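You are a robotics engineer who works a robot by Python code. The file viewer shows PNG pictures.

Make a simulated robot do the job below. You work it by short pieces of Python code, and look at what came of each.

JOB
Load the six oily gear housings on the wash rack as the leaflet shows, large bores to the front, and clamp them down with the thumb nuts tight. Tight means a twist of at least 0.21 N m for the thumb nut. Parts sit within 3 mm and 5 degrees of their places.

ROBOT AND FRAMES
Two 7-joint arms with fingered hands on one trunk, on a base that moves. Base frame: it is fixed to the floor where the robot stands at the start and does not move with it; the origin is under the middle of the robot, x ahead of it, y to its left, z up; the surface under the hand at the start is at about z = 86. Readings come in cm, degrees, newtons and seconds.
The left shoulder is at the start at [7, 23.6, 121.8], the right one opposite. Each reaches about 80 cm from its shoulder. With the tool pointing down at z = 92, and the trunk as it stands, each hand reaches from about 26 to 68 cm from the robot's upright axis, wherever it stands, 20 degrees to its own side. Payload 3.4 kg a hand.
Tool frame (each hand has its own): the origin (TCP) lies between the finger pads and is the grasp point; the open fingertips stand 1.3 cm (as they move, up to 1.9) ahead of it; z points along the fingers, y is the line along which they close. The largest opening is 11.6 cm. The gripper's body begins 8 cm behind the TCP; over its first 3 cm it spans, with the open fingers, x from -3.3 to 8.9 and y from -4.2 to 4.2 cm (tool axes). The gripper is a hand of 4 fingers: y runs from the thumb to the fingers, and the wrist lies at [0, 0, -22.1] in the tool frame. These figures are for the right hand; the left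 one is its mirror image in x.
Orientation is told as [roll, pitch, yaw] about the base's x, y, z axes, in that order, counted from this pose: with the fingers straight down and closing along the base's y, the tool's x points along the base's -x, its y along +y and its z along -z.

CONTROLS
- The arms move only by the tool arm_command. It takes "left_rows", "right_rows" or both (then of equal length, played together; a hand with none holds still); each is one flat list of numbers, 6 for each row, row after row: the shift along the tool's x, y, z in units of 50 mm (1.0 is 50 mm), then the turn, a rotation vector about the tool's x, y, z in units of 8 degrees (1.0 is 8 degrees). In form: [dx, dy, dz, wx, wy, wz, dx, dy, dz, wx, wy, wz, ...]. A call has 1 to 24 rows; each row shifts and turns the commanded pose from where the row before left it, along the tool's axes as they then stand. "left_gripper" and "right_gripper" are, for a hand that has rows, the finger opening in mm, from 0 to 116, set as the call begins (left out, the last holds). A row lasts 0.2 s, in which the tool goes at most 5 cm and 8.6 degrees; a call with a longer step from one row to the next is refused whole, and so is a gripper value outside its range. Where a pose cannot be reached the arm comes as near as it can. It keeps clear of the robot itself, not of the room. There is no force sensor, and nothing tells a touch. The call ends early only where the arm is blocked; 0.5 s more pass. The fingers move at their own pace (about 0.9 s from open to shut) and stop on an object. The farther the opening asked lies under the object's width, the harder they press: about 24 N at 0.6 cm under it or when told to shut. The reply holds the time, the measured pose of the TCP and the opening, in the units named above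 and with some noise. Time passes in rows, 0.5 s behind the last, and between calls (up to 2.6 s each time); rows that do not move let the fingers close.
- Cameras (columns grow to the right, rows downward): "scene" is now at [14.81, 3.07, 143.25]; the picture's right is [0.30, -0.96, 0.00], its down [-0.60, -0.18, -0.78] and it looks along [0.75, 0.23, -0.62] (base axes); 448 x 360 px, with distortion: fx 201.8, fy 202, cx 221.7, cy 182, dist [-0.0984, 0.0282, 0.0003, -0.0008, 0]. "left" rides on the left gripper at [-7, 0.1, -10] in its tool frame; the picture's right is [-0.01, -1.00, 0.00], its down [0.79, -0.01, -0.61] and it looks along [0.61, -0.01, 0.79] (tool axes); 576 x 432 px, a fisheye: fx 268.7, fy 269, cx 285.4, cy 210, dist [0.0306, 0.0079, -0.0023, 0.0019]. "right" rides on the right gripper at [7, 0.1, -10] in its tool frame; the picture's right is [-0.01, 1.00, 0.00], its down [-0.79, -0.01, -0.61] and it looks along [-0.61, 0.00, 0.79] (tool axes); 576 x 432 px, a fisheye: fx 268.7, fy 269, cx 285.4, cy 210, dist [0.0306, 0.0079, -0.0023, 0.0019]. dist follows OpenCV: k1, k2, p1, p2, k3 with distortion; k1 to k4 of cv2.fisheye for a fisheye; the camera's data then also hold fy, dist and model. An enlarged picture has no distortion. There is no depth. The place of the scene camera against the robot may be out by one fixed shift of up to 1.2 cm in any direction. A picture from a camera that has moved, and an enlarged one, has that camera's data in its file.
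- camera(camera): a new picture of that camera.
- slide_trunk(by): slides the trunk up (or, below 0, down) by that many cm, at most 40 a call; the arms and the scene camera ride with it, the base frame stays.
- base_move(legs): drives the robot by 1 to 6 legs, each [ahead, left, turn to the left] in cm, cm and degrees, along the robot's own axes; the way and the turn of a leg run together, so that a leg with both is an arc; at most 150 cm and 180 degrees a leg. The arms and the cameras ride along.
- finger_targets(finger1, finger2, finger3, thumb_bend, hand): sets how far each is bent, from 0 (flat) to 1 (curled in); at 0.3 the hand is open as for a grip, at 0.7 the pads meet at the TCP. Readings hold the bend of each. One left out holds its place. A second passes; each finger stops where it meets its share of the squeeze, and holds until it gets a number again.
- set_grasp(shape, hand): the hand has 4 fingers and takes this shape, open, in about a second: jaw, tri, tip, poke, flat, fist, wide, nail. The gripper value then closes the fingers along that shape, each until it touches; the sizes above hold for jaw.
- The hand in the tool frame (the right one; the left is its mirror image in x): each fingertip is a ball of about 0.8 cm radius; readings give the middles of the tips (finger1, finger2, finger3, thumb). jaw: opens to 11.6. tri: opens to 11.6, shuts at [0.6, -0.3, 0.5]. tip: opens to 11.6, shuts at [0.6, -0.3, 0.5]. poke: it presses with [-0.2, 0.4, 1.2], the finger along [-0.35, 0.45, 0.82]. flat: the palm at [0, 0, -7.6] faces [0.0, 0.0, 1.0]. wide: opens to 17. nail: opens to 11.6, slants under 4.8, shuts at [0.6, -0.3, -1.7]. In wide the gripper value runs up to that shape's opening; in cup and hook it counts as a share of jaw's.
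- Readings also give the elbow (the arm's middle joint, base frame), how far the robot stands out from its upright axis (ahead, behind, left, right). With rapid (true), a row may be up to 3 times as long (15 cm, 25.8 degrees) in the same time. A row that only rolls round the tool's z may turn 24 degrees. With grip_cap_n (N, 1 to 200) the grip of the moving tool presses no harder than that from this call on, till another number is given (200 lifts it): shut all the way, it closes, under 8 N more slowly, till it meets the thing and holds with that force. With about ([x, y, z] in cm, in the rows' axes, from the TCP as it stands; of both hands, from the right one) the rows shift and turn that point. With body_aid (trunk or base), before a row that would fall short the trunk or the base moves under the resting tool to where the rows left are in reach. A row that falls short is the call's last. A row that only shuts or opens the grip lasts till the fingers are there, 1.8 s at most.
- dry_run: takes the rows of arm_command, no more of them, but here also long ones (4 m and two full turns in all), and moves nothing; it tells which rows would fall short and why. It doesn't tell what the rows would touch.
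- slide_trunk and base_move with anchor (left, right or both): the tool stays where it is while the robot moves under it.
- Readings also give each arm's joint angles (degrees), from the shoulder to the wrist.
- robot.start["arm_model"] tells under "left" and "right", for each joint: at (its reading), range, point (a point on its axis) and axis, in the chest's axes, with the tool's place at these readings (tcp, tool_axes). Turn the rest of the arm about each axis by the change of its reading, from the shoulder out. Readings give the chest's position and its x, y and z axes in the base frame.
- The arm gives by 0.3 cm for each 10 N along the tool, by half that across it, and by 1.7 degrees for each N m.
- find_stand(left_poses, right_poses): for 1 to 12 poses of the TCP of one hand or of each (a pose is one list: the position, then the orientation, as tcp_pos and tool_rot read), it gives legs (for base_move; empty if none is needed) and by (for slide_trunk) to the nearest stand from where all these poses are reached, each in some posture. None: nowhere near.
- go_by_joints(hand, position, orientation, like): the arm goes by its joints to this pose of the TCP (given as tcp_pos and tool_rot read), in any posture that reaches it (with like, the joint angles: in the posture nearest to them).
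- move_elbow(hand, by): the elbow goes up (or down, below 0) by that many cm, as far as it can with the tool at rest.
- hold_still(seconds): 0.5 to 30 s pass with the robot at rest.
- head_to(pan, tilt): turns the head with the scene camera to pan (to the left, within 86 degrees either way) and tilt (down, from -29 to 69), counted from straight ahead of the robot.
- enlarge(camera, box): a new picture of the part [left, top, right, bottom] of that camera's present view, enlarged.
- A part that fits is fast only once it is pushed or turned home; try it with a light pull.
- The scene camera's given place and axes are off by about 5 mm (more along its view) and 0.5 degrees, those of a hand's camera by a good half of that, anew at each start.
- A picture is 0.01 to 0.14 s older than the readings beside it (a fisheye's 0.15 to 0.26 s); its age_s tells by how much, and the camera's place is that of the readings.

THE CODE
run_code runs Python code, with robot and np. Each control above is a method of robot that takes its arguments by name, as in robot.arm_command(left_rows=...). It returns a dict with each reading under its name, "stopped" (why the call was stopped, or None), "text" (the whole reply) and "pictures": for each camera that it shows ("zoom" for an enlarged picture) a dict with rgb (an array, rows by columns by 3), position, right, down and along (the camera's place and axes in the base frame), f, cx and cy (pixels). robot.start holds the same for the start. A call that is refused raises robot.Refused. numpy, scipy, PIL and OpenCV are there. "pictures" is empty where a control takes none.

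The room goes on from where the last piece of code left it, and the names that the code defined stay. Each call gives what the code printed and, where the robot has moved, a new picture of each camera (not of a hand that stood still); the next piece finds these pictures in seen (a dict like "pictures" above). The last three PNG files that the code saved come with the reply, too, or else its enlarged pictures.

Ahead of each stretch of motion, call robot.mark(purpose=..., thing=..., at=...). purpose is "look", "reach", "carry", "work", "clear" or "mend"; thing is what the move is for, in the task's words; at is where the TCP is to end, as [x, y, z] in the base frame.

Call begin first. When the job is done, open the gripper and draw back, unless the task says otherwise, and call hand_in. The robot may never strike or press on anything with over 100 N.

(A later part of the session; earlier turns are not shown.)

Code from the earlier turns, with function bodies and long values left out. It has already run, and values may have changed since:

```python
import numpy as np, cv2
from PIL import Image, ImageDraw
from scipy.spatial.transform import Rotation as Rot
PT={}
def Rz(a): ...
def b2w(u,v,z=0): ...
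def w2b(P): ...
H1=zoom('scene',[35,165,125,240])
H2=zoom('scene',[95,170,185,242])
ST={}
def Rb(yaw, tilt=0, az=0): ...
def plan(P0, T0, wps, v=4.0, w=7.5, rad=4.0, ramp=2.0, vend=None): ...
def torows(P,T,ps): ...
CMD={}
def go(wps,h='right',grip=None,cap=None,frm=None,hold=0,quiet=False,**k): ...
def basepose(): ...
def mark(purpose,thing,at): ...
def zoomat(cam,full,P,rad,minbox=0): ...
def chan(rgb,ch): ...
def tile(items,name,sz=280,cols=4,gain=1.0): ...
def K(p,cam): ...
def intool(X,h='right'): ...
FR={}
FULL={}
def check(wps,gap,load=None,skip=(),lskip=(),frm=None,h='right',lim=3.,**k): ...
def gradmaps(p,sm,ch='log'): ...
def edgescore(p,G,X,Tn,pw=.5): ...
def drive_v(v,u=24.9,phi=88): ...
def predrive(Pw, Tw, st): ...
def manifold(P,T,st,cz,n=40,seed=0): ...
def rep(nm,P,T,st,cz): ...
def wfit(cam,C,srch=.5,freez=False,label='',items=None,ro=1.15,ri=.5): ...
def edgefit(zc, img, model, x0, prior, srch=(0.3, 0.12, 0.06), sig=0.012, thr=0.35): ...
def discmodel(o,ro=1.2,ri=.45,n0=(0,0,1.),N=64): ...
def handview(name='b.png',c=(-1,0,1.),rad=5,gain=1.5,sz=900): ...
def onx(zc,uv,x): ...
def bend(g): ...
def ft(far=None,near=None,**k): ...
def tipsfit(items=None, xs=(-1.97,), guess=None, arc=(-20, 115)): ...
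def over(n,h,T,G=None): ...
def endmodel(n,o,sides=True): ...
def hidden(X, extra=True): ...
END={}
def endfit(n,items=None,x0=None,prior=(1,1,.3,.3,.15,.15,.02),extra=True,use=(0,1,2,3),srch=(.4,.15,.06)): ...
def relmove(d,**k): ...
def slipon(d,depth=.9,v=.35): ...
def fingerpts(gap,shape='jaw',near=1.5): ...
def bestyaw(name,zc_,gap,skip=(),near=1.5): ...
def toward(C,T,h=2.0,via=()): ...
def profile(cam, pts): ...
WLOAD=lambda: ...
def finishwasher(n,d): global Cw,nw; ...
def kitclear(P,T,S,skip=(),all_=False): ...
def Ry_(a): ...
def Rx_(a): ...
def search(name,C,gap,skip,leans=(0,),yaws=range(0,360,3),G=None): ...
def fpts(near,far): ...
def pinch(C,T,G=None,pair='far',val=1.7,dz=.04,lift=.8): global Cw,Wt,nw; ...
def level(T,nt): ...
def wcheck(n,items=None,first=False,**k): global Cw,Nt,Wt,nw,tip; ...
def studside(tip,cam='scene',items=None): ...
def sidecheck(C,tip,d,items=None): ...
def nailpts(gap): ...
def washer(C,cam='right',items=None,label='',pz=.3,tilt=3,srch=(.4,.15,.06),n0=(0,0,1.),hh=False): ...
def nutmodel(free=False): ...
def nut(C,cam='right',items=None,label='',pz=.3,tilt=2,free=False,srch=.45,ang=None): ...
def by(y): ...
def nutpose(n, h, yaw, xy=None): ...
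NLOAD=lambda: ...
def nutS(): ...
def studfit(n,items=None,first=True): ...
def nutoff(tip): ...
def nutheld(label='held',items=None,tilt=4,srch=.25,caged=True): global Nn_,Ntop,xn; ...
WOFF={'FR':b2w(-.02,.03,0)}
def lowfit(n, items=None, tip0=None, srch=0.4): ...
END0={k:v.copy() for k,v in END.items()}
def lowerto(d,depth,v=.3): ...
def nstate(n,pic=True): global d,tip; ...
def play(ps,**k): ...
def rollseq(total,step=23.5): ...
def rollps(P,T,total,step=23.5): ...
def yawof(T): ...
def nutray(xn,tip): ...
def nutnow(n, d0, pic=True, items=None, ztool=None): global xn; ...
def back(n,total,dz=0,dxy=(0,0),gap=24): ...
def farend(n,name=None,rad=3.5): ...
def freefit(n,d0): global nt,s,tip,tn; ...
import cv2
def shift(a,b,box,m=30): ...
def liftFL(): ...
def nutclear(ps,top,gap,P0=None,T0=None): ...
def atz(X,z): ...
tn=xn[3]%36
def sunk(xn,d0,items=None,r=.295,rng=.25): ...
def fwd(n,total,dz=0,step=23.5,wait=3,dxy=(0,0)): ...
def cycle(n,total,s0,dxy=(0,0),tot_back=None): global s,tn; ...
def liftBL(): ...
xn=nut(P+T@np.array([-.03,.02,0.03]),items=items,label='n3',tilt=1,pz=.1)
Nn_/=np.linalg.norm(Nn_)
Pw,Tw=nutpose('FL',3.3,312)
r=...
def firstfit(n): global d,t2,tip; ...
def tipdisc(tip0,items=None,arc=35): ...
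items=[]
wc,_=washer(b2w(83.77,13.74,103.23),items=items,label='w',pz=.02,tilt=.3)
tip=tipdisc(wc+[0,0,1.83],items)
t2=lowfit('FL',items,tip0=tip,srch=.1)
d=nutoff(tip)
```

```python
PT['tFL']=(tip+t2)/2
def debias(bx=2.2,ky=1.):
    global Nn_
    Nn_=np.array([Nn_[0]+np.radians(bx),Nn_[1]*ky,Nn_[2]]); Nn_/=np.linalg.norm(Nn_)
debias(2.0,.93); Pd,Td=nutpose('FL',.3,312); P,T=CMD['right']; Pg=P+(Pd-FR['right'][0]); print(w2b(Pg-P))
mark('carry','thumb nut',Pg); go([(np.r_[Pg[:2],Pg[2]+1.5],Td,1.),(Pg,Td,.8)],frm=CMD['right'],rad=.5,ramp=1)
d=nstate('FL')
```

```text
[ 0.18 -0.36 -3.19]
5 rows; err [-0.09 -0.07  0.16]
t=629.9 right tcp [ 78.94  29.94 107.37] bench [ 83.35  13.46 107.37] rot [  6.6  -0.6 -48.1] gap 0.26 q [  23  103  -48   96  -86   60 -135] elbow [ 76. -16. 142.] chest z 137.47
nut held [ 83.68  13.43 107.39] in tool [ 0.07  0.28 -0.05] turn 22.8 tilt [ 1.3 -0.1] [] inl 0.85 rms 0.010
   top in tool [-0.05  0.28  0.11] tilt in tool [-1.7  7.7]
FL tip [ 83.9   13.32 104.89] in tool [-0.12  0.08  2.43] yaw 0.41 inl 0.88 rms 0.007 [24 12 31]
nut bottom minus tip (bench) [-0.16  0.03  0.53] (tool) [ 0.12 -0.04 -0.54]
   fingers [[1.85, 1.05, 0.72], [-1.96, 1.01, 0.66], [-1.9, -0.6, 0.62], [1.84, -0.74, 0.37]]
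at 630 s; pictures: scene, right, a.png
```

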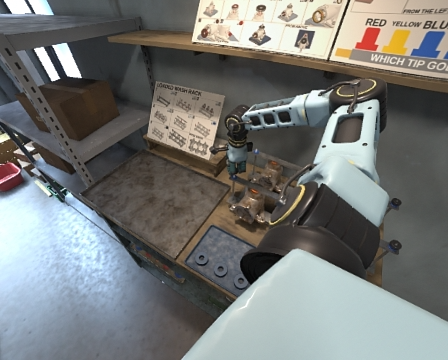

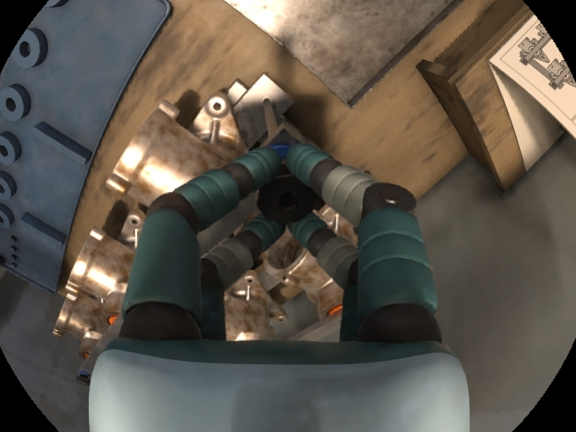

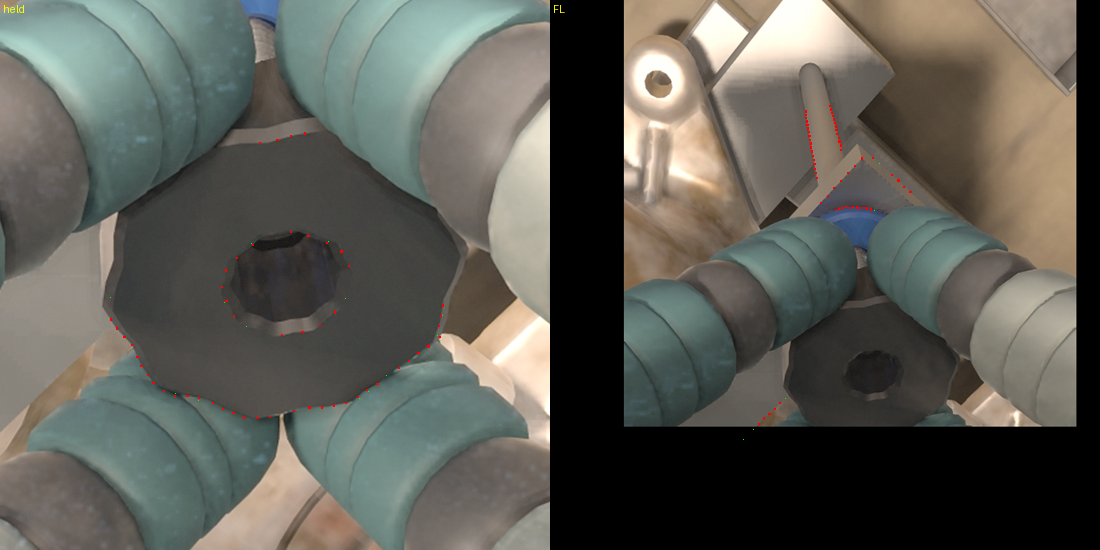

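```python
P,T=CMD['right']; dxy=b2w(.07,-.01,0); mark('carry','thumb nut',P+dxy-[0,0,1.9])
go([(P+dxy-[0,0,.15],T,.2),(P+dxy-[0,0,1.9],T,.3)],frm=CMD['right'],rad=0,ramp=1)
d=nstate('FL'); print(w2b(CMD['right'][0]),w2b(FR['right'][0])); nt=nutray(xn,tip); print('above tip %.3f'%(nt[2]-tip[2])); sunk(xn,.7); handview('b.png',c=(0,0.1,.2),rad=1.3,gain=2.4)
```

```text
8 rows; err [0.02 0.03 0.51]
t=632.1 right tcp [ 79.12  30.04 105.82] bench [ 83.54  13.52 105.82] rot [  6.9  -0.6 -48.3] gap 0.27 q [  22  101  -49   94  -87   59 -135] elbow [ 75. -15. 141.] chest z 137.47
nut held [ 83.58  13.67 105.89] in tool [ 0.06  0.2  -0.25] turn 22.5 tilt [2.3 0.3] [] inl 0.76 rms 0.009
   top in tool [-0.09  0.19 -0.04] tilt in tool [-1.9  8.7]
FL tip [ 83.73  13.53 104.91] in tool [-0.13  0.09  0.73] yaw 0.08 inl 1.00 rms 0.008 [ 5  0 29]
nut bottom minus tip (bench) [-0.1   0.04 -1.02] (tool) [ 0.1  -0.17  1.01]
   fingers [[1.9, 0.89, 0.6], [-1.95, 0.8, 0.68], [-1.92, -1.18, 0.5], [1.98, -0.87, 0.73]]
[ 83.52  13.49 105.31] [ 83.5   13.51 105.62]
above tip 0.710
tip lies 0.641 under the top, side -0.002 r 0.295 inl 1.00
at 632 s; pictures: scene, right, a.png, b.png
```

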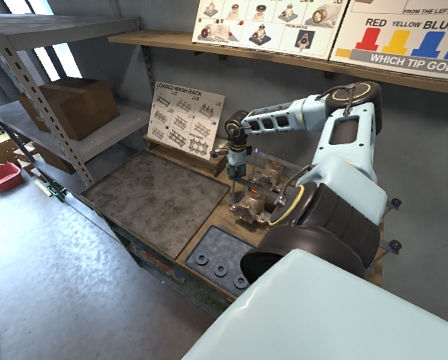

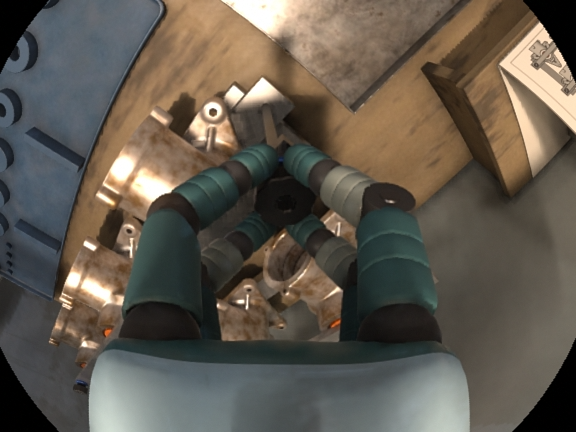

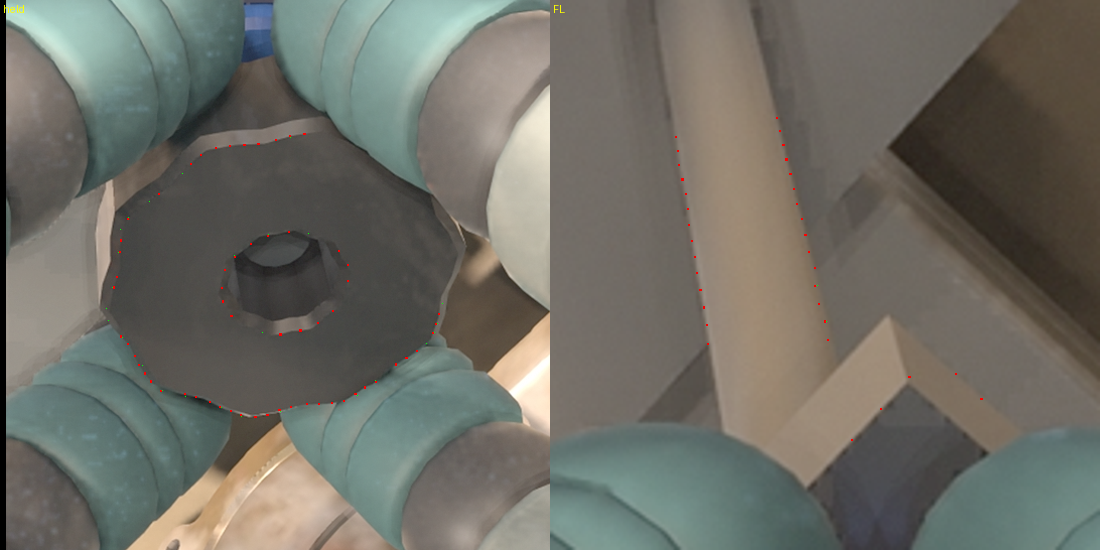

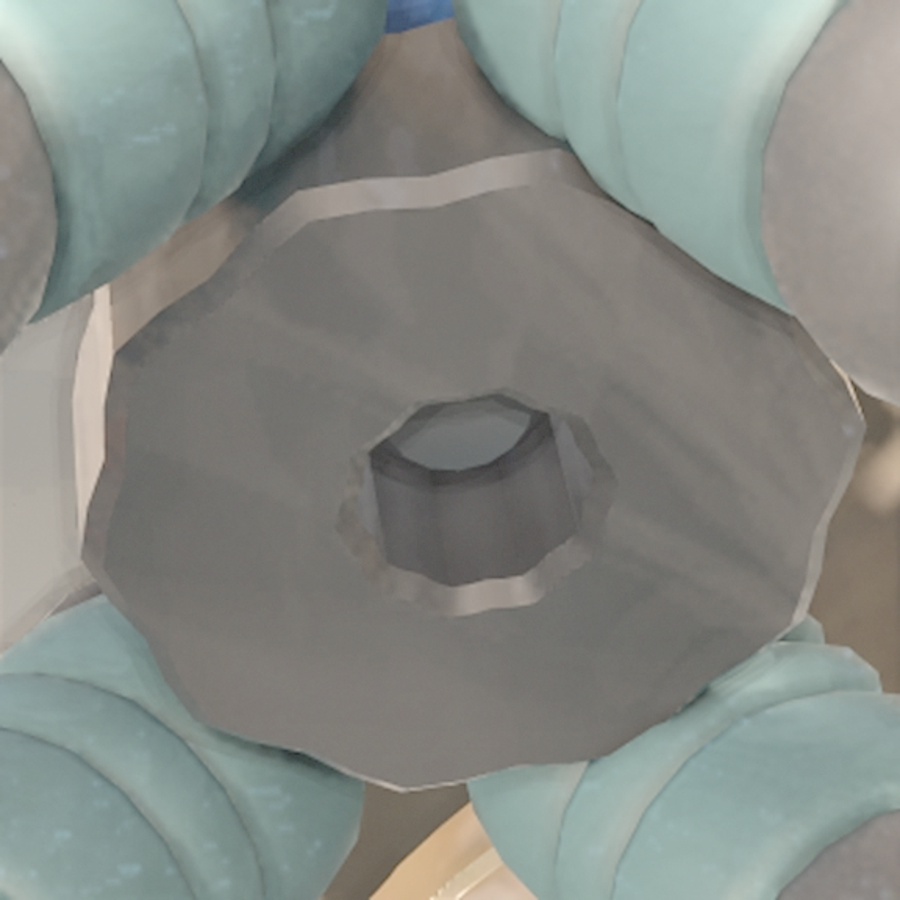

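```python
def firststroke(n,total,ax_tool,dz=.05):
    global tn
    P,T=CMD['right']; A=P+T@np.array(ax_tool); P1=np.r_[A[:2],P[2]+dz]; y0=yawof(T); lean=Rot.from_matrix(Rb(y0).T@T).as_rotvec(); k=max(1,int(np.ceil(np.degrees(np.linalg.norm(lean))/1.7))); ps=[]; a=0
    for i in range(1,k+1):
        a+=5 if i==1 else 8; f=i/k; Ti=Rb(y0-a)@Rot.from_rotvec(lean*(1-f)).as_matrix(); ps.append((P1+(Rz(-a)@(P-P1))*(1-f),Ti))
    ps+=rollps(*ps[-1],total-a,22); tn=xn[3]%36
    t=robot.dry_run(right_rows=torows(P,T,ps))['text'].split('\n')[0]; print(t)
    if 'every row' in t:
        mark('work','thumb nut',P1); play(ps); print(ST['right_fingertips'],'expected turn',(tn-total)%36); return nutnow(n,.64-total/360*.125,ztool=-.15)
firststroke('FL',296,(-.06,.12,.55)); print(ST["right joints allow a turn about the tool's z of"])
```

```text
every row is in reach
18 rows; err [ 0.   -0.02  0.16] rot err [ 0.1  -0.1  -0.04] None
t=636.3 right tcp [ 79.27  30.1  105.52] bench [ 83.7   13.55 105.52] rot [-0.1 -0.1 16. ] gap 0.13 q [ 17  96 -40  86 -83  68 154] elbow [ 76. -14. 139.] chest z 137.43
[[1.89, 0.68, 0.85], [-1.95, 0.8, 0.68], [-1.95, -0.9, 0.38], [1.88, -0.9, 0.53]] expected turn 14.474877946456274
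nut FL [ 83.51  13.55 106.08] in tool [ 0.25  0.11 -0.56] turn 22.1 tilt [ 3.9 -0.2] [] inl 0.79 rms 0.008
tip lies 0.551 under the top, side -0.004 r 0.295 inl 1.00
[10.0, -320.0]
at 636 s; pictures: scene, right, a.png
```

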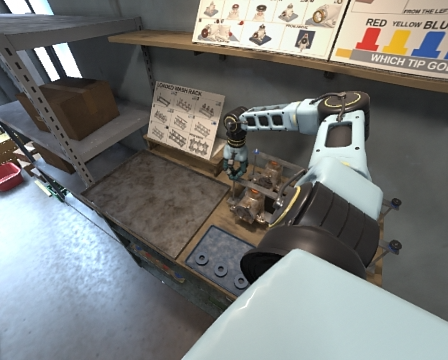

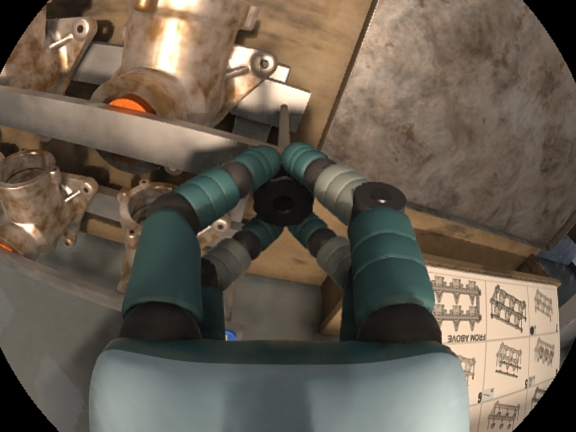

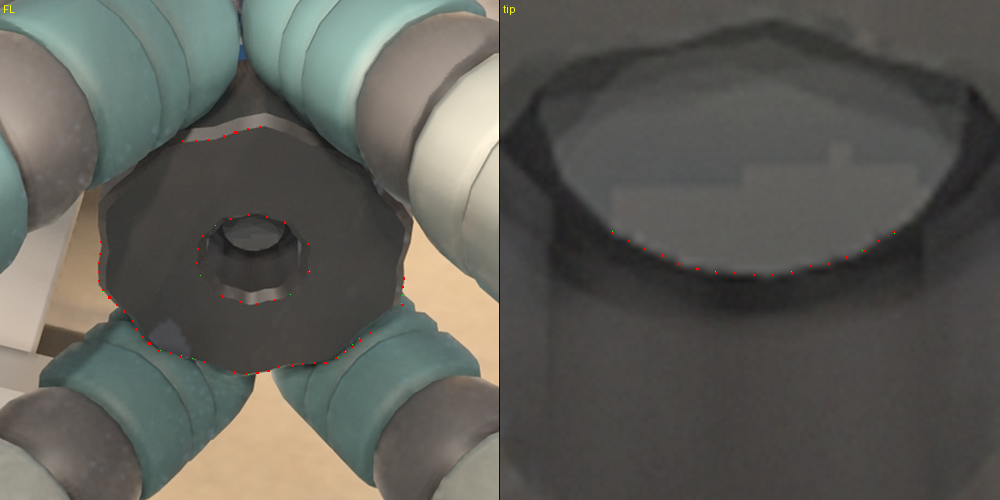

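```python
back('FL',316,dz=-.12); freefit('FL',.55); print(ST["right joints allow a turn about the tool's z of"])
```

```text
17 rows; err [ 0.14 -0.17  0.19] rot err [ 0.    0.   -0.04] None
t=641.2 right tcp [ 79.43  29.98 105.43] bench [ 83.84  13.4  105.43] rot [  0.   0. -28.] gap 2.48 q [  17   96  -40   86  -83   67 -162] elbow [ 76. -14. 139.] chest z 137.41
nut FL [ 83.56  13.74 106.03] in tool [ 0.38  0.14 -0.57] turn 22.9 tilt [ 3.  -1.6] [] inl 0.79 rms 0.010
tip lies 0.549 under the top, side -0.007 r 0.295 inl 1.00
FL tip [ 83.84  13.56 105.02] in tool [0.04 0.11 0.44] yaw 1.41 inl 0.75 rms 0.010 [20 40 37]
top by ray [ 0.04  0.14 -0.11] above tip 0.550
[330.0, -10.0]
at 641 s; pictures: scene, right, a.png
```

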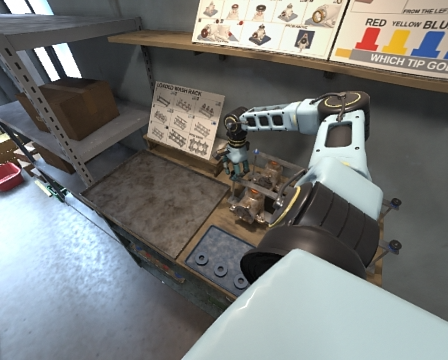

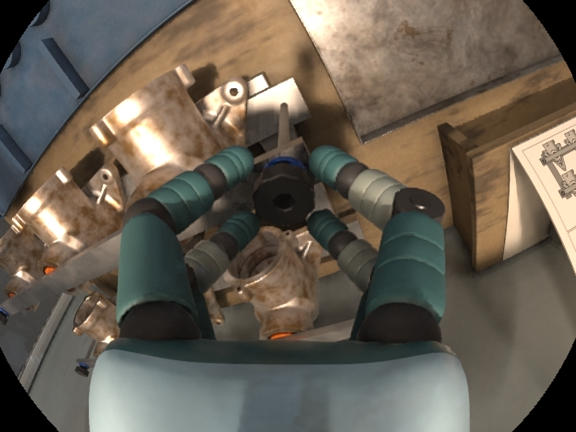

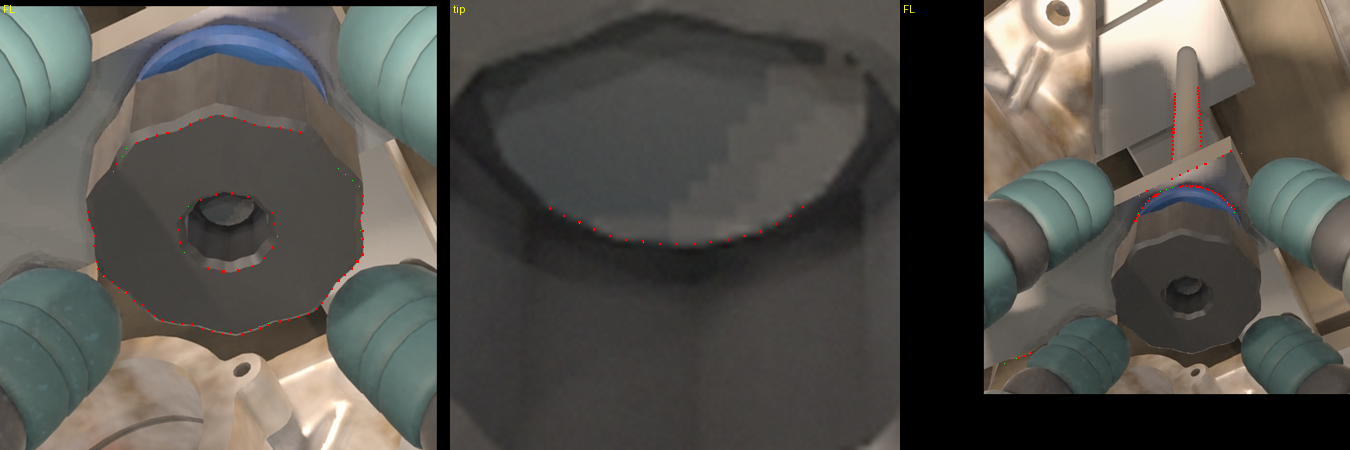

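```python
s1=.55
for i in range(3):
    s1=cycle('FL',322,s1,dxy=(.02,.11) if i==0 else (0,0))
    if s1 is None: break
```

```text
18 rows; err [-0.02  0.06  0.06] rot err [-0.1  -0.    0.26] None
t=645.3 right tcp [ 79.23  30.29 105.25] bench [ 83.7   13.74 105.25] rot [0.1 0.  9.7] gap 0.06 q [ 19  95 -42  86 -83  68 160] elbow [ 75. -14. 139.] chest z 137.32
17 rows; err [-0.02 -0.28  0.3 ] rot err [-0.2  -0.2   0.16] None
t=650.1 right tcp [ 79.3   29.95 105.44] bench [ 83.7   13.39 105.44] rot [  0.2  -0.2 -28.2] gap 2.38 q [  18   95  -41   86  -83   68 -162] elbow [ 76. -14. 138.] chest z 137.44
nut FL [ 83.52  13.8  105.93] in tool [ 0.33  0.05 -0.61] turn 5.2 tilt [ 2.5 -2.6] [] inl 0.75 rms 0.010
tip lies 0.437 under the top, side 0.008 r 0.295 inl 1.00
>>> expected depth 0.438 got 0.437; slip 16.3
18 rows; err [-0.01  0.07  0.13] rot err [0.1  0.2  0.16] None
t=654.9 right tcp [ 79.24  30.3  105.22] bench [ 83.71  13.75 105.22] rot [-0.1  0.2  9.8] gap 0.08 q [ 20  95 -42  86 -83  68 160] elbow [ 76. -14. 138.] chest z 137.17
17 rows; err [-0.06 -0.07  0.13] rot err [0.   0.   0.16] None
t=659.6 right tcp [ 79.22  30.15 105.17] bench [ 83.66  13.6  105.17] rot [  0.    0.  -28.2] gap 2.39 q [  19   95  -41   86  -83   68 -162] elbow [ 76. -14. 139.] chest z 137.35
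nut FL [ 83.69  13.6  105.6 ] in tool [ 0.17  0.02 -0.51] turn 35.6 tilt [ 1.8 -1.2] [] inl 0.78 rms 0.009
tip lies 0.331 under the top, side -0.004 r 0.295 inl 1.00
>>> expected depth 0.325 got 0.331; slip -7.6
18 rows; err [ 0.02 -0.03  0.04] rot err [0.1  0.2  0.06] None
t=664.4 right tcp [ 79.28  30.21 105.03] bench [ 83.74  13.65 105.03] rot [-0.1  0.2  9.9] gap 0.22 q [ 14  95 -37  86 -83  67 160] elbow [ 76. -14. 139.] chest z 137.21
17 rows; err [-0.09 -0.06  0.17] rot err [-0.   -0.1  -0.14] None
t=669.1 right tcp [ 79.18  30.15 105.11] bench [ 83.63  13.61 105.11] rot [  0.   -0.1 -27.9] gap 2.32 q [  14   95  -38   86  -83   68 -162] elbow [ 76. -14. 139.] chest z 137.24
nut FL [ 83.47  13.51 105.62] in tool [ 0.25  0.03 -0.58] turn 27.6 tilt [ 2.8 -1.5] [] inl 0.78 rms 0.011
tip lies 0.217 under the top, side -0.006 r 0.295 inl 1.00
>>> expected depth 0.219 got 0.217; slip -10.0
at 669 s; pictures: scene, right, a.png
```

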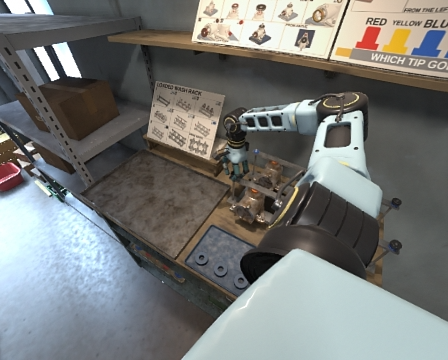

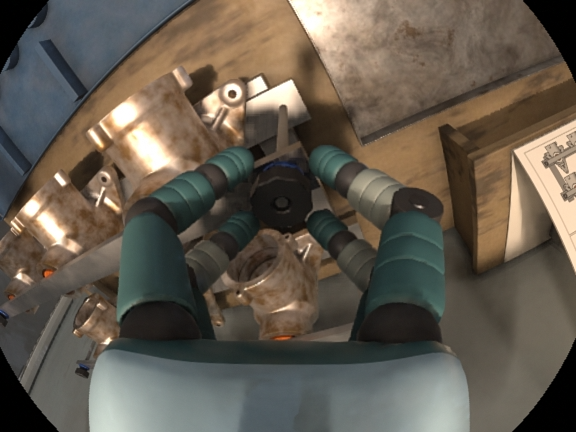

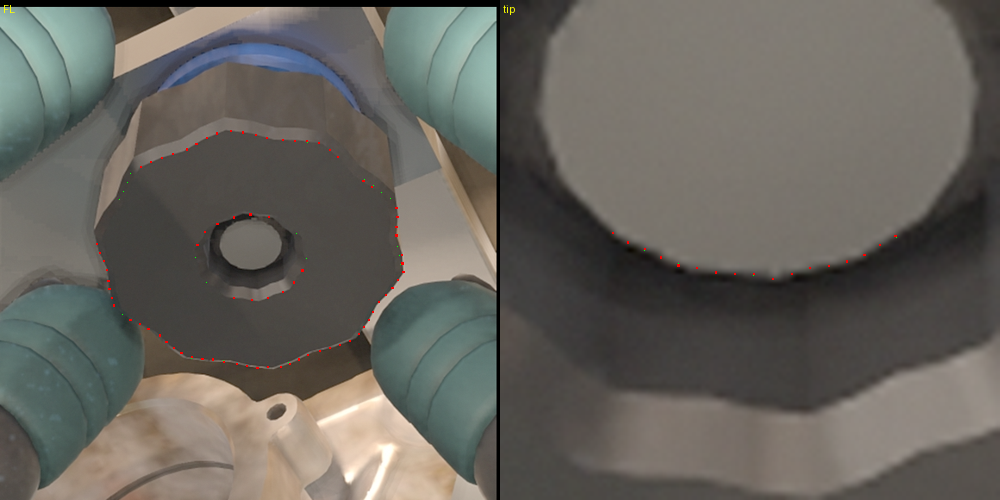

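```python
def unfish(pic,uv):
    Km=np.array([[pic['f'],0,pic['cx']],[0,pic.get('fy',pic['f']),pic['cy']],[0,0,1.]]); p=cv2.fisheye.undistortPoints(uv.reshape(-1,1,2).astype(np.float64),Km,np.array(pic['dist'],float)).reshape(-1,2)
    d=np.c_[p,np.ones(len(p))]; return d/np.linalg.norm(d,axis=1)[:,None]
def dpose(A,B,T=None,quiet=False):
    # the hand's own move between two hand-camera pictures, from the room behind the fingers (tool axes)
    T=CMD['right'][1] if T is None else T
    g=lambda p:(lambda x:np.clip(128+60*(x-cv2.GaussianBlur(x,(0,0),8))/np.sqrt(cv2.GaussianBlur((x-cv2.GaussianBlur(x,(0,0),8))**2,(0,0),8)+9),0,255).astype(np.uint8))(cv2.cvtColor(p['rgb'],cv2.COLOR_RGB2GRAY).astype(np.float32))
    a,b=g(A),g(B); m=np.zeros(a.shape,np.uint8); cv2.circle(m,(285,210),285,255,-1); m[:10]=0; m[-10:]=0
    cv2.fillPoly(m,[np.array([[70,432],[95,200],[215,125],[350,125],[465,190],[490,432]])],0)
    p=cv2.goodFeaturesToTrack(cv2.cvtColor(A['rgb'],cv2.COLOR_RGB2GRAY),400,.004,6,mask=m); q,ok,_=cv2.calcOpticalFlowPyrLK(a,b,p,None,winSize=(15,15),maxLevel=2); p=p[ok[:,0]==1,0]; q=q[ok[:,0]==1,0]
    Rc=np.array([A['right'],A['down'],A['along']]).T; o=np.array(A['position']); da=unfish(A,p)@Rc.T; db=unfish(A,q)@Rc.T
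    ob=w2b(o); dB=np.array([w2b(x) for x in da]); t=np.where(dB[:,2]<-.05,(90-ob[2])/np.minimum(dB[:,2],-.05),300); X=ob+dB*t[:,None]
    off=(X[:,0]<50)|(X[:,1]<-49); t=np.where(off,t*4,t); tw=np.where(dB[:,0]>.02,(114.25-ob[0])/np.maximum(dB[:,0],.02),999); t=np.minimum(t,tw)
    Pt=FR['right'][0]; X=o+da*t[:,None]
    def res(x):
        R=Rot.from_rotvec(T@np.radians(x[:3])).as_matrix(); o2=Pt+R@(o-Pt)+T@x[3:]; d=(X-o2)@R; d/=np.linalg.norm(d,axis=1)[:,None]; return ((d-db)*270).ravel()
    from scipy.optimize import least_squares
    s=least_squares(res,np.zeros(6),loss='cauchy',f_scale=.15)
    if not quiet: print('turn (deg, tool)',s.x[:3].round(3).tolist(),'shift (cm, tool)',s.x[3:].round(3).tolist(),'n',len(p),'med %.2f px'%np.median(np.abs(s.fun)))
    return s.x
def snap(): return robot.camera(camera='right')['pictures']['right']
A0=snap(); A1=snap(); print({k:v for k,v in A0.items() if k!='rgb'}); dpose(A0,A1)
```

```text
{'position': array([ 72.57,  32.  , 115.02]), 'right': array([ 0.29,  0.96, -0.  ]), 'down': array([ 0.76, -0.23,  0.61]), 'along': array([ 0.58, -0.18, -0.79]), 'f': 268.7, 'cx': 285.4, 'cy': 210.0, 'fy': 269.0, 'dist': array([ 0.03,  0.01, -0.  ,  0.  ]), 'model': 'fisheye', 'age_s': 0.171}
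turn (deg, tool) [-0.0, -0.002, -0.001] shift (cm, tool) [0.0, -0.0, 0.0] n 400 med 0.01 px
at 669 s; pictures: none, as the robot has not moved
```

```python
def tightps(P,T,fast,slow,sstep=14):
    seq=[]
    if fast>0: n=int(np.ceil((fast-12)/23.5)); seq+=[12]+[(fast-12)/n]*n
    n=int(np.ceil(slow/sstep)); seq+=[slow/n]*n; ps=[]
    for a in seq: T=T@Rz(a); ps.append((P.copy(),T))
    return ps
P,T=CMD['right']; P1=P-[0,0,.05]; ps=[(P1,T)]*3+tightps(P1,T,230,92); print(len(ps))
mark('work','thumb nut',P1); r=play(ps,right_gripper=0); H0=r['pictures']['right']
print(ST['right_fingertips'],'expected turn',(tn-322)%36); H1=snap(); tn1,s=nutnow('FL',.11,ztool=-.3); H2=snap(); dpose(H0,H1); dpose(H1,H2); handview('b.png',c=(0,0,1.),rad=4)
```

```text
21
21 rows; err [-0.02 -0.03 -0.02] rot err [-0.3   0.1  -0.24] None
t=674.5 right tcp [ 79.25  30.2  104.87] bench [ 83.7   13.65 104.87] rot [ 0.3  0.1 10.2] gap 0.0 q [  9  96 -33  86 -81  66 159] elbow [ 76. -14. 139.] chest z 137.38
Traceback (most recent call last):
  File "code273", line 8, in <module>
    mark('work','thumb nut',P1); r=play(ps,right_gripper=0); H0=r['pictures']['right']
                                                                ~~~~~~~~~~~~~^^^^^^^^^
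KeyError: 'right'
at 675 s; pictures: scene, right
```

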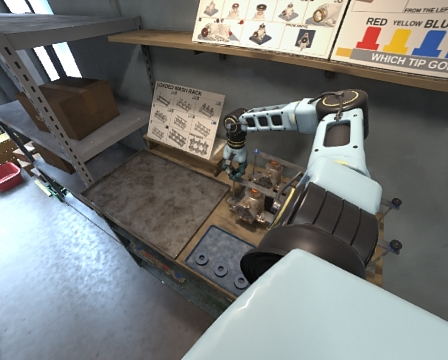

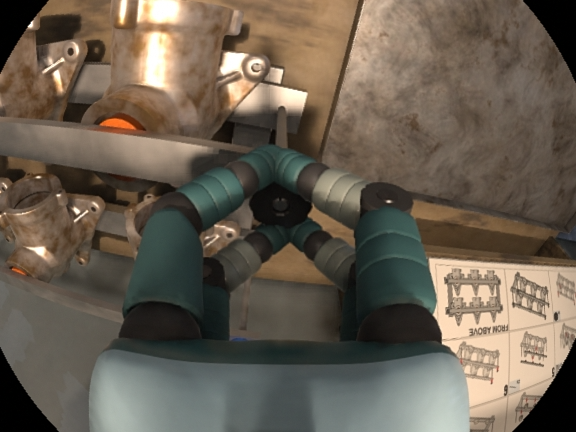

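```python
H0=seen['right']; print(ST['right_fingertips'],'expected turn',(tn-322)%36); H1=snap(); tn1,s=nutnow('FL',.11,ztool=-.3); H2=snap(); dpose(H0,H1); dpose(H1,H2); handview('b.png',c=(0,0,1.),rad=4)
```

```text
[[1.91, 0.12, 0.05], [-1.86, 0.61, 0.37], [-1.89, -0.02, 0.18], [1.97, -0.44, 0.31]] expected turn 29.633108806312862
nut FL [ 83.69  13.69 105.2 ] in tool [-0.1  -0.03 -0.26] turn 35.0 tilt [ 0.  -0.5] [] inl 0.77 rms 0.008
tip lies 0.128 under the top, side -0.003 r 0.295 inl 1.00
turn (deg, tool) [0.0, -0.0, -0.0] shift (cm, tool) [0.0, 0.0, 0.0] n 400 med 0.01 px
turn (deg, tool) [-0.0, 0.0, 0.0] shift (cm, tool) [-0.0, 0.0, 0.0] n 400 med 0.01 px
at 675 s; pictures: a.png, b.png
```

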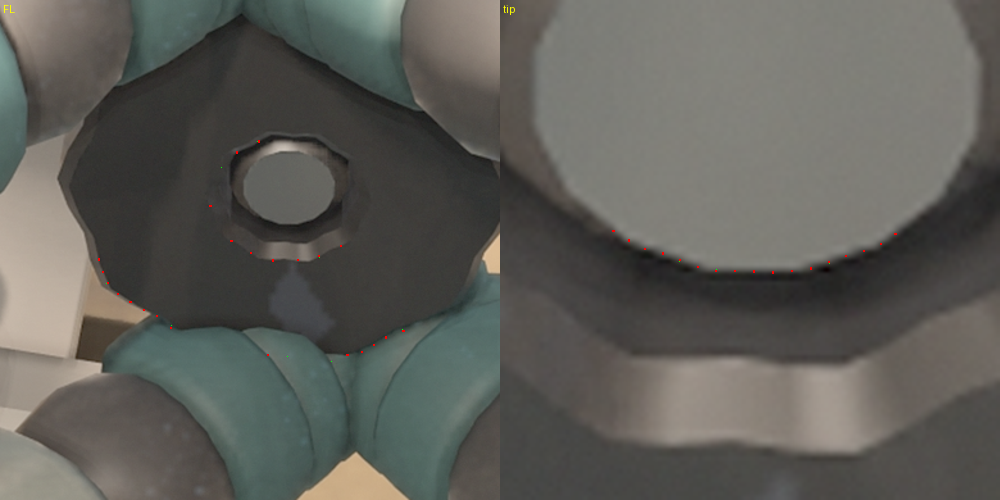

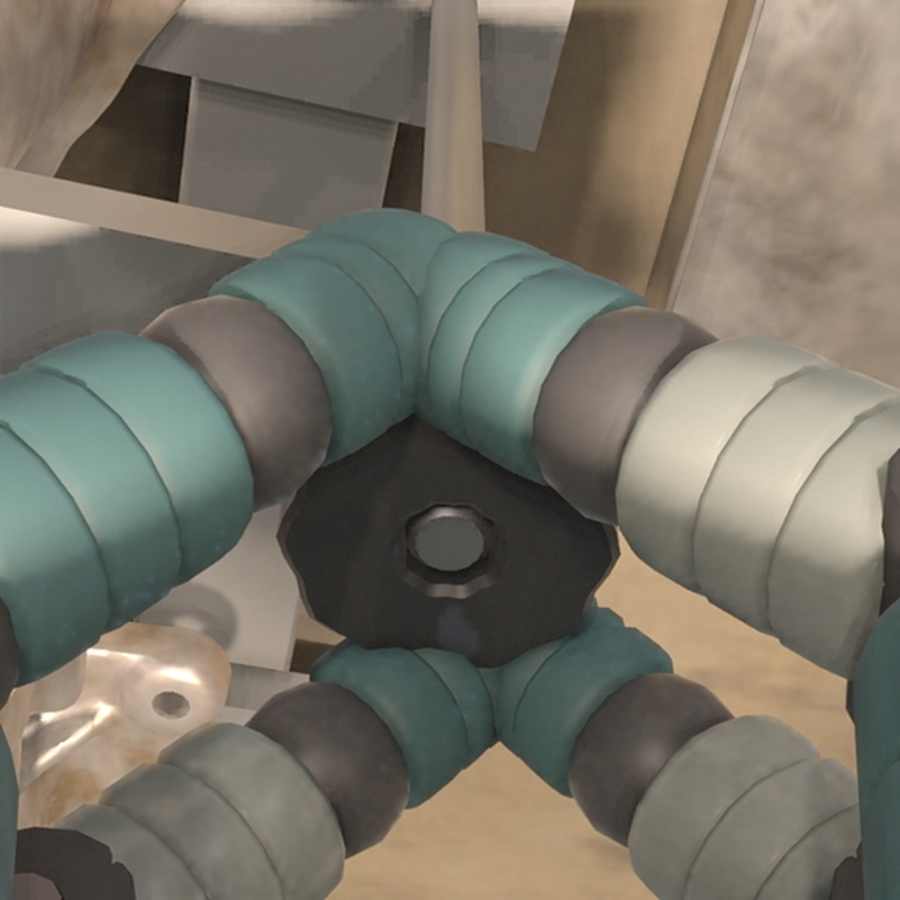

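```python
P,T=CMD['right']; mark('clear','thumb nut',P); play([(P,T)]*2,right_gripper=24); H3=snap(); x=dpose(H2,H3); print('twist about %.2f N m'%(x[2]/1.7)); tn2,s=nutnow('FL',.125,ztool=-.3); H4=snap(); dpose(H3,H4)
```

```text
2 rows; err [-0.06 -0.07  0.11] rot err [-0.2  -0.1   0.16] None
t=676.1 right tcp [ 79.22  30.15 105.  ] bench [ 83.66  13.6  105.  ] rot [ 0.2 -0.1  9.8] gap 2.29 q [  9  96 -33  86 -81  66 160] elbow [ 76. -14. 139.] chest z 137.22
turn (deg, tool) [0.124, -0.099, 1.049] shift (cm, tool) [-0.08, -0.109, -0.098] n 400 med 0.09 px
twist about 0.62 N m
nut FL [ 83.54  13.41 105.5 ] in tool [ 0.22  0.08 -0.46] turn 34.4 tilt [2.5 0.4] [] inl 0.77 rms 0.008
tip lies 0.142 under the top, side 0.002 r 0.295 inl 1.00
turn (deg, tool) [-0.0, -0.002, 0.0] shift (cm, tool) [0.001, 0.0, 0.001] n 400 med 0.01 px
at 676 s; pictures: scene, right, a.png
```

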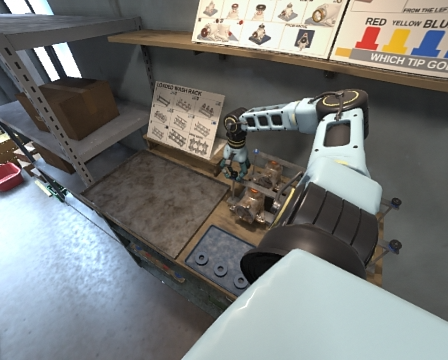

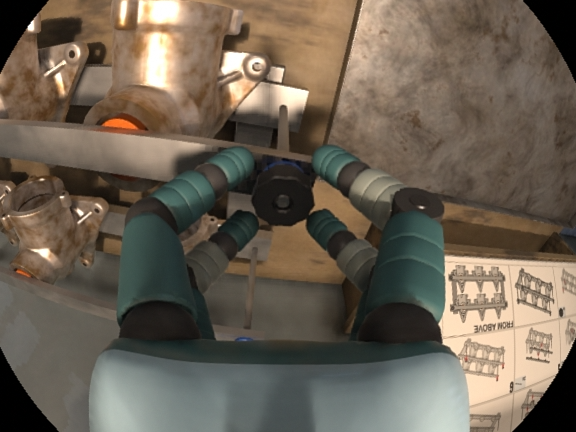

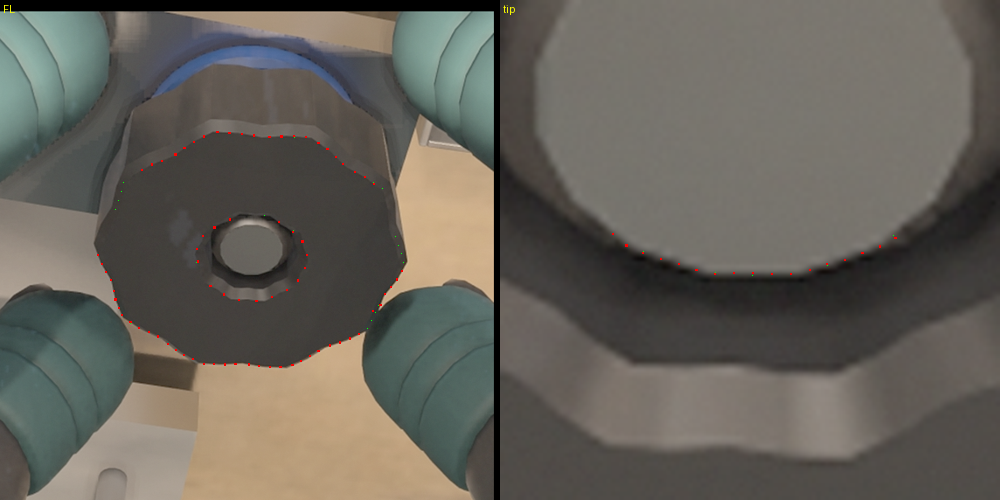

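```python
def camR(p): return np.array([p['right'],p['down'],p['along']]).T
T=CMD['right'][1]
for nm,p in (('H0',H0),('H1',H1),('H2',H2),('H3',H3),('H4',H4)):
    R=camR(p)@camR(H0).T; print(nm,np.degrees(T.T@Rot.from_matrix(R).as_rotvec()).round(2),(T.T@(np.array(p['position'])-H0['position'])).round(2))
for _ in range(4):
    p=snap(); R=camR(p)@camR(H0).T; print(np.degrees(T.T@Rot.from_matrix(R).as_rotvec()).round(2),(T.T@(np.array(p['position'])-H0['position'])).round(2))
a=H2['rgb'].astype(float).mean(2); b=H3['rgb'].astype(float).mean(2); Image.fromarray(np.dstack([a,b,b]).astype(np.uint8)).resize((1152,864),Image.BICUBIC).save('a.png')
```

```text
H0 [-0.  0. -0.] [0. 0. 0.]
H1 [-0.  0. -0.] [0. 0. 0.]
H2 [-0.  0. -0.] [0. 0. 0.]
H3 [ 0.17 -0.09  0.4 ] [-0.11 -0.28 -0.09]
H4 [ 0.17 -0.09  0.4 ] [-0.11 -0.28 -0.09]
[ 0.17 -0.09  0.4 ] [-0.11 -0.28 -0.09]
[ 0.17 -0.09  0.4 ] [-0.11 -0.28 -0.09]
[ 0.17 -0.09  0.4 ] [-0.11 -0.28 -0.09]
[ 0.17 -0.09  0.4 ] [-0.11 -0.28 -0.09]
at 676 s; pictures: a.png
```

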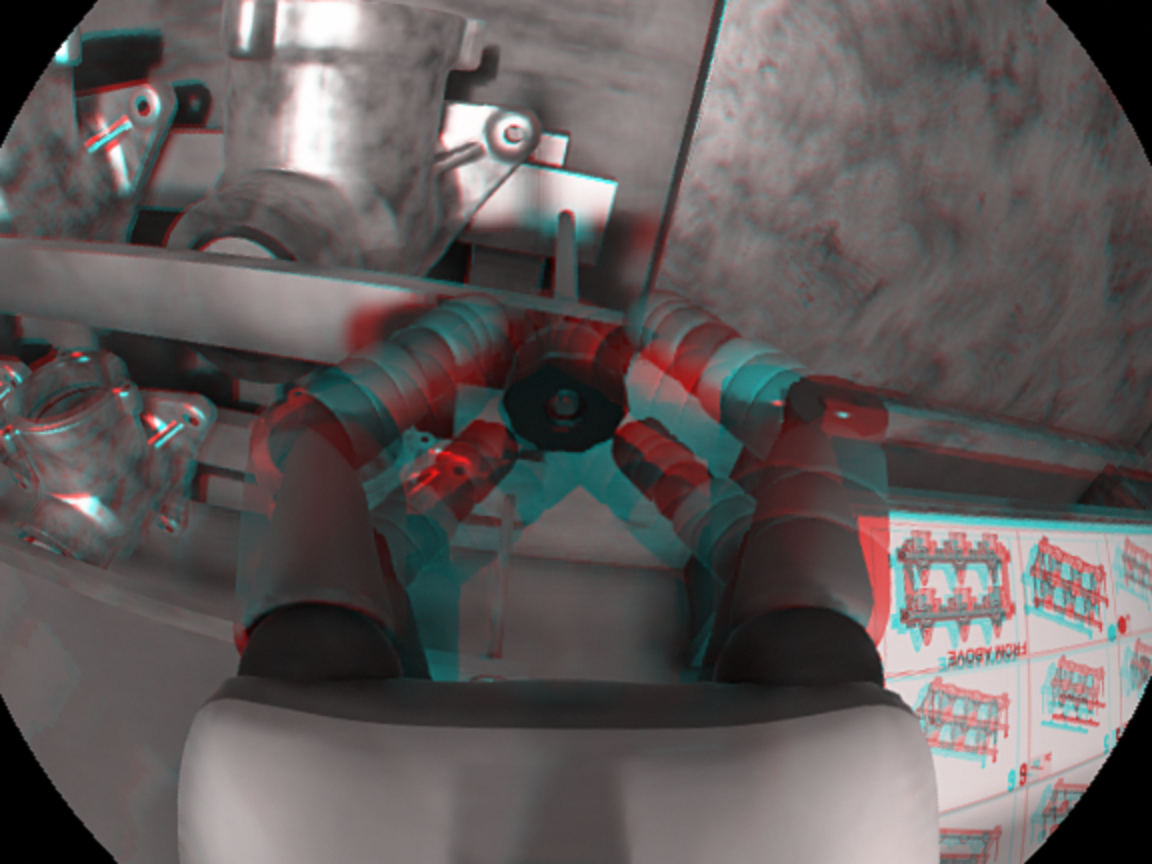

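```python
TIGHT={'FL':dict(turn=34.4,sunk=.135,give=1.05)}; PT['tFL']=np.r_[CMD['right'][0][:2],105.05]
st=(24.6,-60.6,88); Pw=b2w(81.04,-42.38,108.0); Tw=Rb(120); Ph,Th=predrive(Pw,Tw,st); print(w2b(Ph))
P,T=CMD['right']; y0=yawof(T)
wps=[(P+[0,0,3.5],Rb(y0+22),2.5),(Ph+[0,0,.3],Th)]
ps=plan(P,T,wps,rad=2.,w=8.4,ramp=1); c1=nutclear(ps,np.r_[P[:2],104.95],2.4); print(c1,len(ps)); check(wps,gap=2.4)
t=robot.dry_run(right_rows=torows(P,T,ps))['text'].split('\n')[0]; print(t)
if 'every row' in t and c1>.2:
    mark('reach','thumb nut',Pw); play(ps); drive_v(st[1],u=st[0]); print(basepose())
    items=[]; xn=nut(b2w(81.04,-42.38,105.2),items=items,label='FR',pz=.1,tilt=.5,srch=.7); tile(items,'a.png',sz=450,gain=1.6); handview('b.png',c=(0,0,2.5),rad=5.5)
```

```text
[ 81.09  -2.65 108.  ]
0.36920574116518157 15
clearance: {'hand-studFL': (1.5, [84.0, 14.0, 105.0]), 'hand-F': (-0.4, [84.0, 14.0, 105.0])}
every row is in reach
15 rows; err [-0.11 -0.18  0.05] rot err [ 0.3 -0.1  0.2] None
t=679.6 right tcp [ 79.89  13.51 108.35] bench [ 80.97  -2.83 108.35] rot [ -0.3  -0.1 119.8] gap 2.26 q [ 34 130 -77 116 -70  47  41] elbow [ 71. -24. 150.] chest z 137.27
leg [-39.6  -1.4   0. ] base [ 24.59 -60.61  88.  ] odo [36.1, -54.32, 99.5] [ 24.44 -60.47   0.  ]
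t=682.6 right tcp [ 87.8  -25.29 108.48] bench [ 80.92 -42.43 108.48] rot [ -0.3  -0.1 119.8] gap 2.26 q [ 34 130 -77 116 -70  47  41] elbow [ 71. -63. 151.] chest z 137.37
(np.float64(24.59431880748935), np.float64(-60.613387814867906), np.float64(87.99607836747676))
nut FR [ 80.95 -42.33 105.41] in tool [0.09 0.12 3.12] turn 3.4 tilt [-0.7 -0.9] [] inl 0.94 rms 0.008
at 683 s; pictures: scene, right, left, a.png, b.png
```

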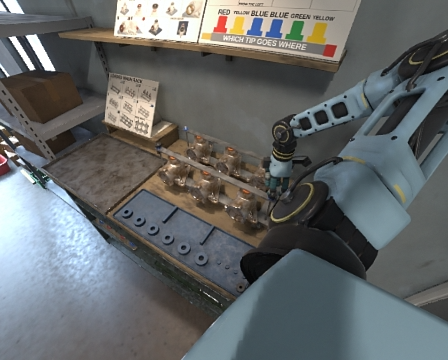

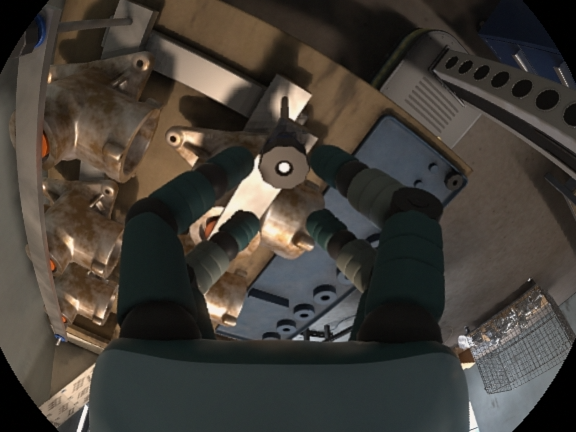

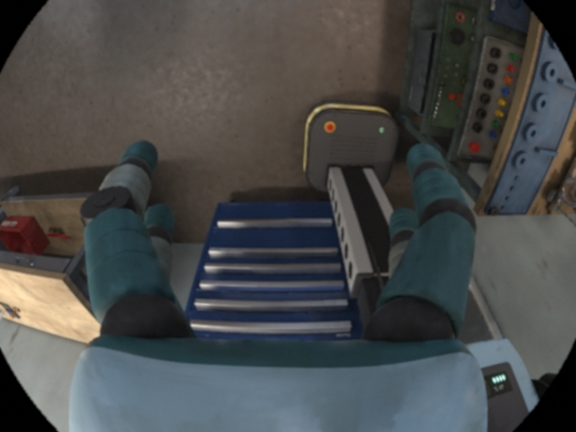

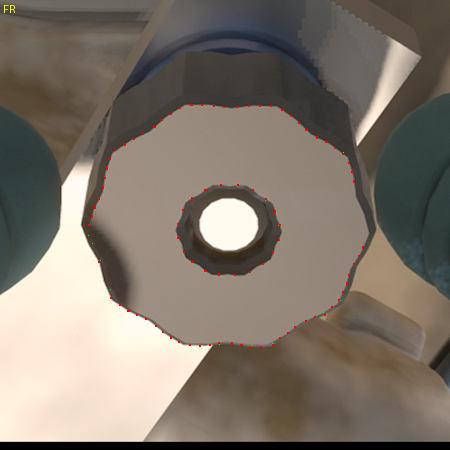

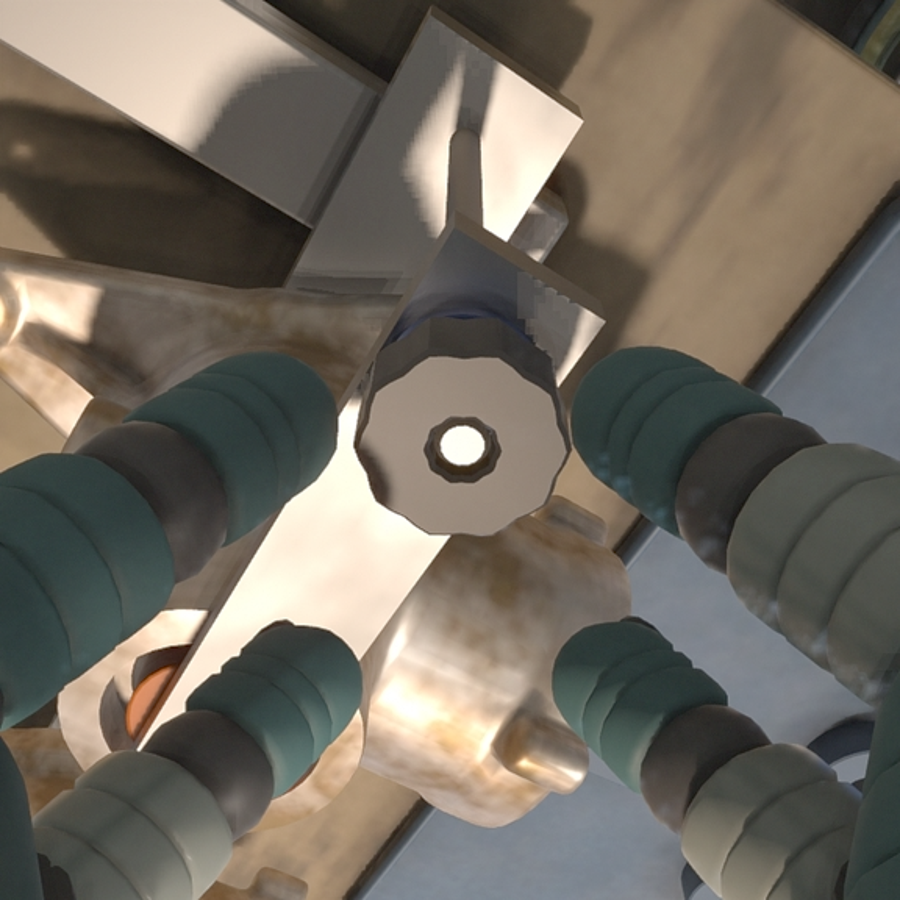

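```python
P,T=CMD['right']; Pg=P+T@np.array([.02,.1,0])-[0,0,3.55]
mark('reach','thumb nut',Pg); go([(np.r_[Pg[:2],P[2]-1.2],T,1.2),(Pg,T,1.)],frm=CMD['right'],rad=.3,ramp=1)
tn,s=nutnow('FR',.13,ztool=-.25); print(intool(atz(xn[:3],105.2)))
```

```text
5 rows; err [ 0.08  0.11 -0.09]
t=684.0 right tcp [ 87.83 -25.15 104.86] bench [ 80.98 -42.3  104.86] rot [ -0.2   0.  119.7] gap 2.26 q [ 31 125 -80 115 -73  42  43] elbow [ 72. -62. 149.] chest z 137.33
nut FR [ 80.97 -42.24 105.01] in tool [ 0.01 -0.06 -0.3 ] turn 3.5 tilt [ 0.2 -0.1] [] inl 0.92 rms 0.007
tip lies 0.128 under the top, side 0.002 r 0.295 inl 1.00
[ 0.15 -0.05 -0.49]
at 684 s; pictures: scene, right, a.png
```

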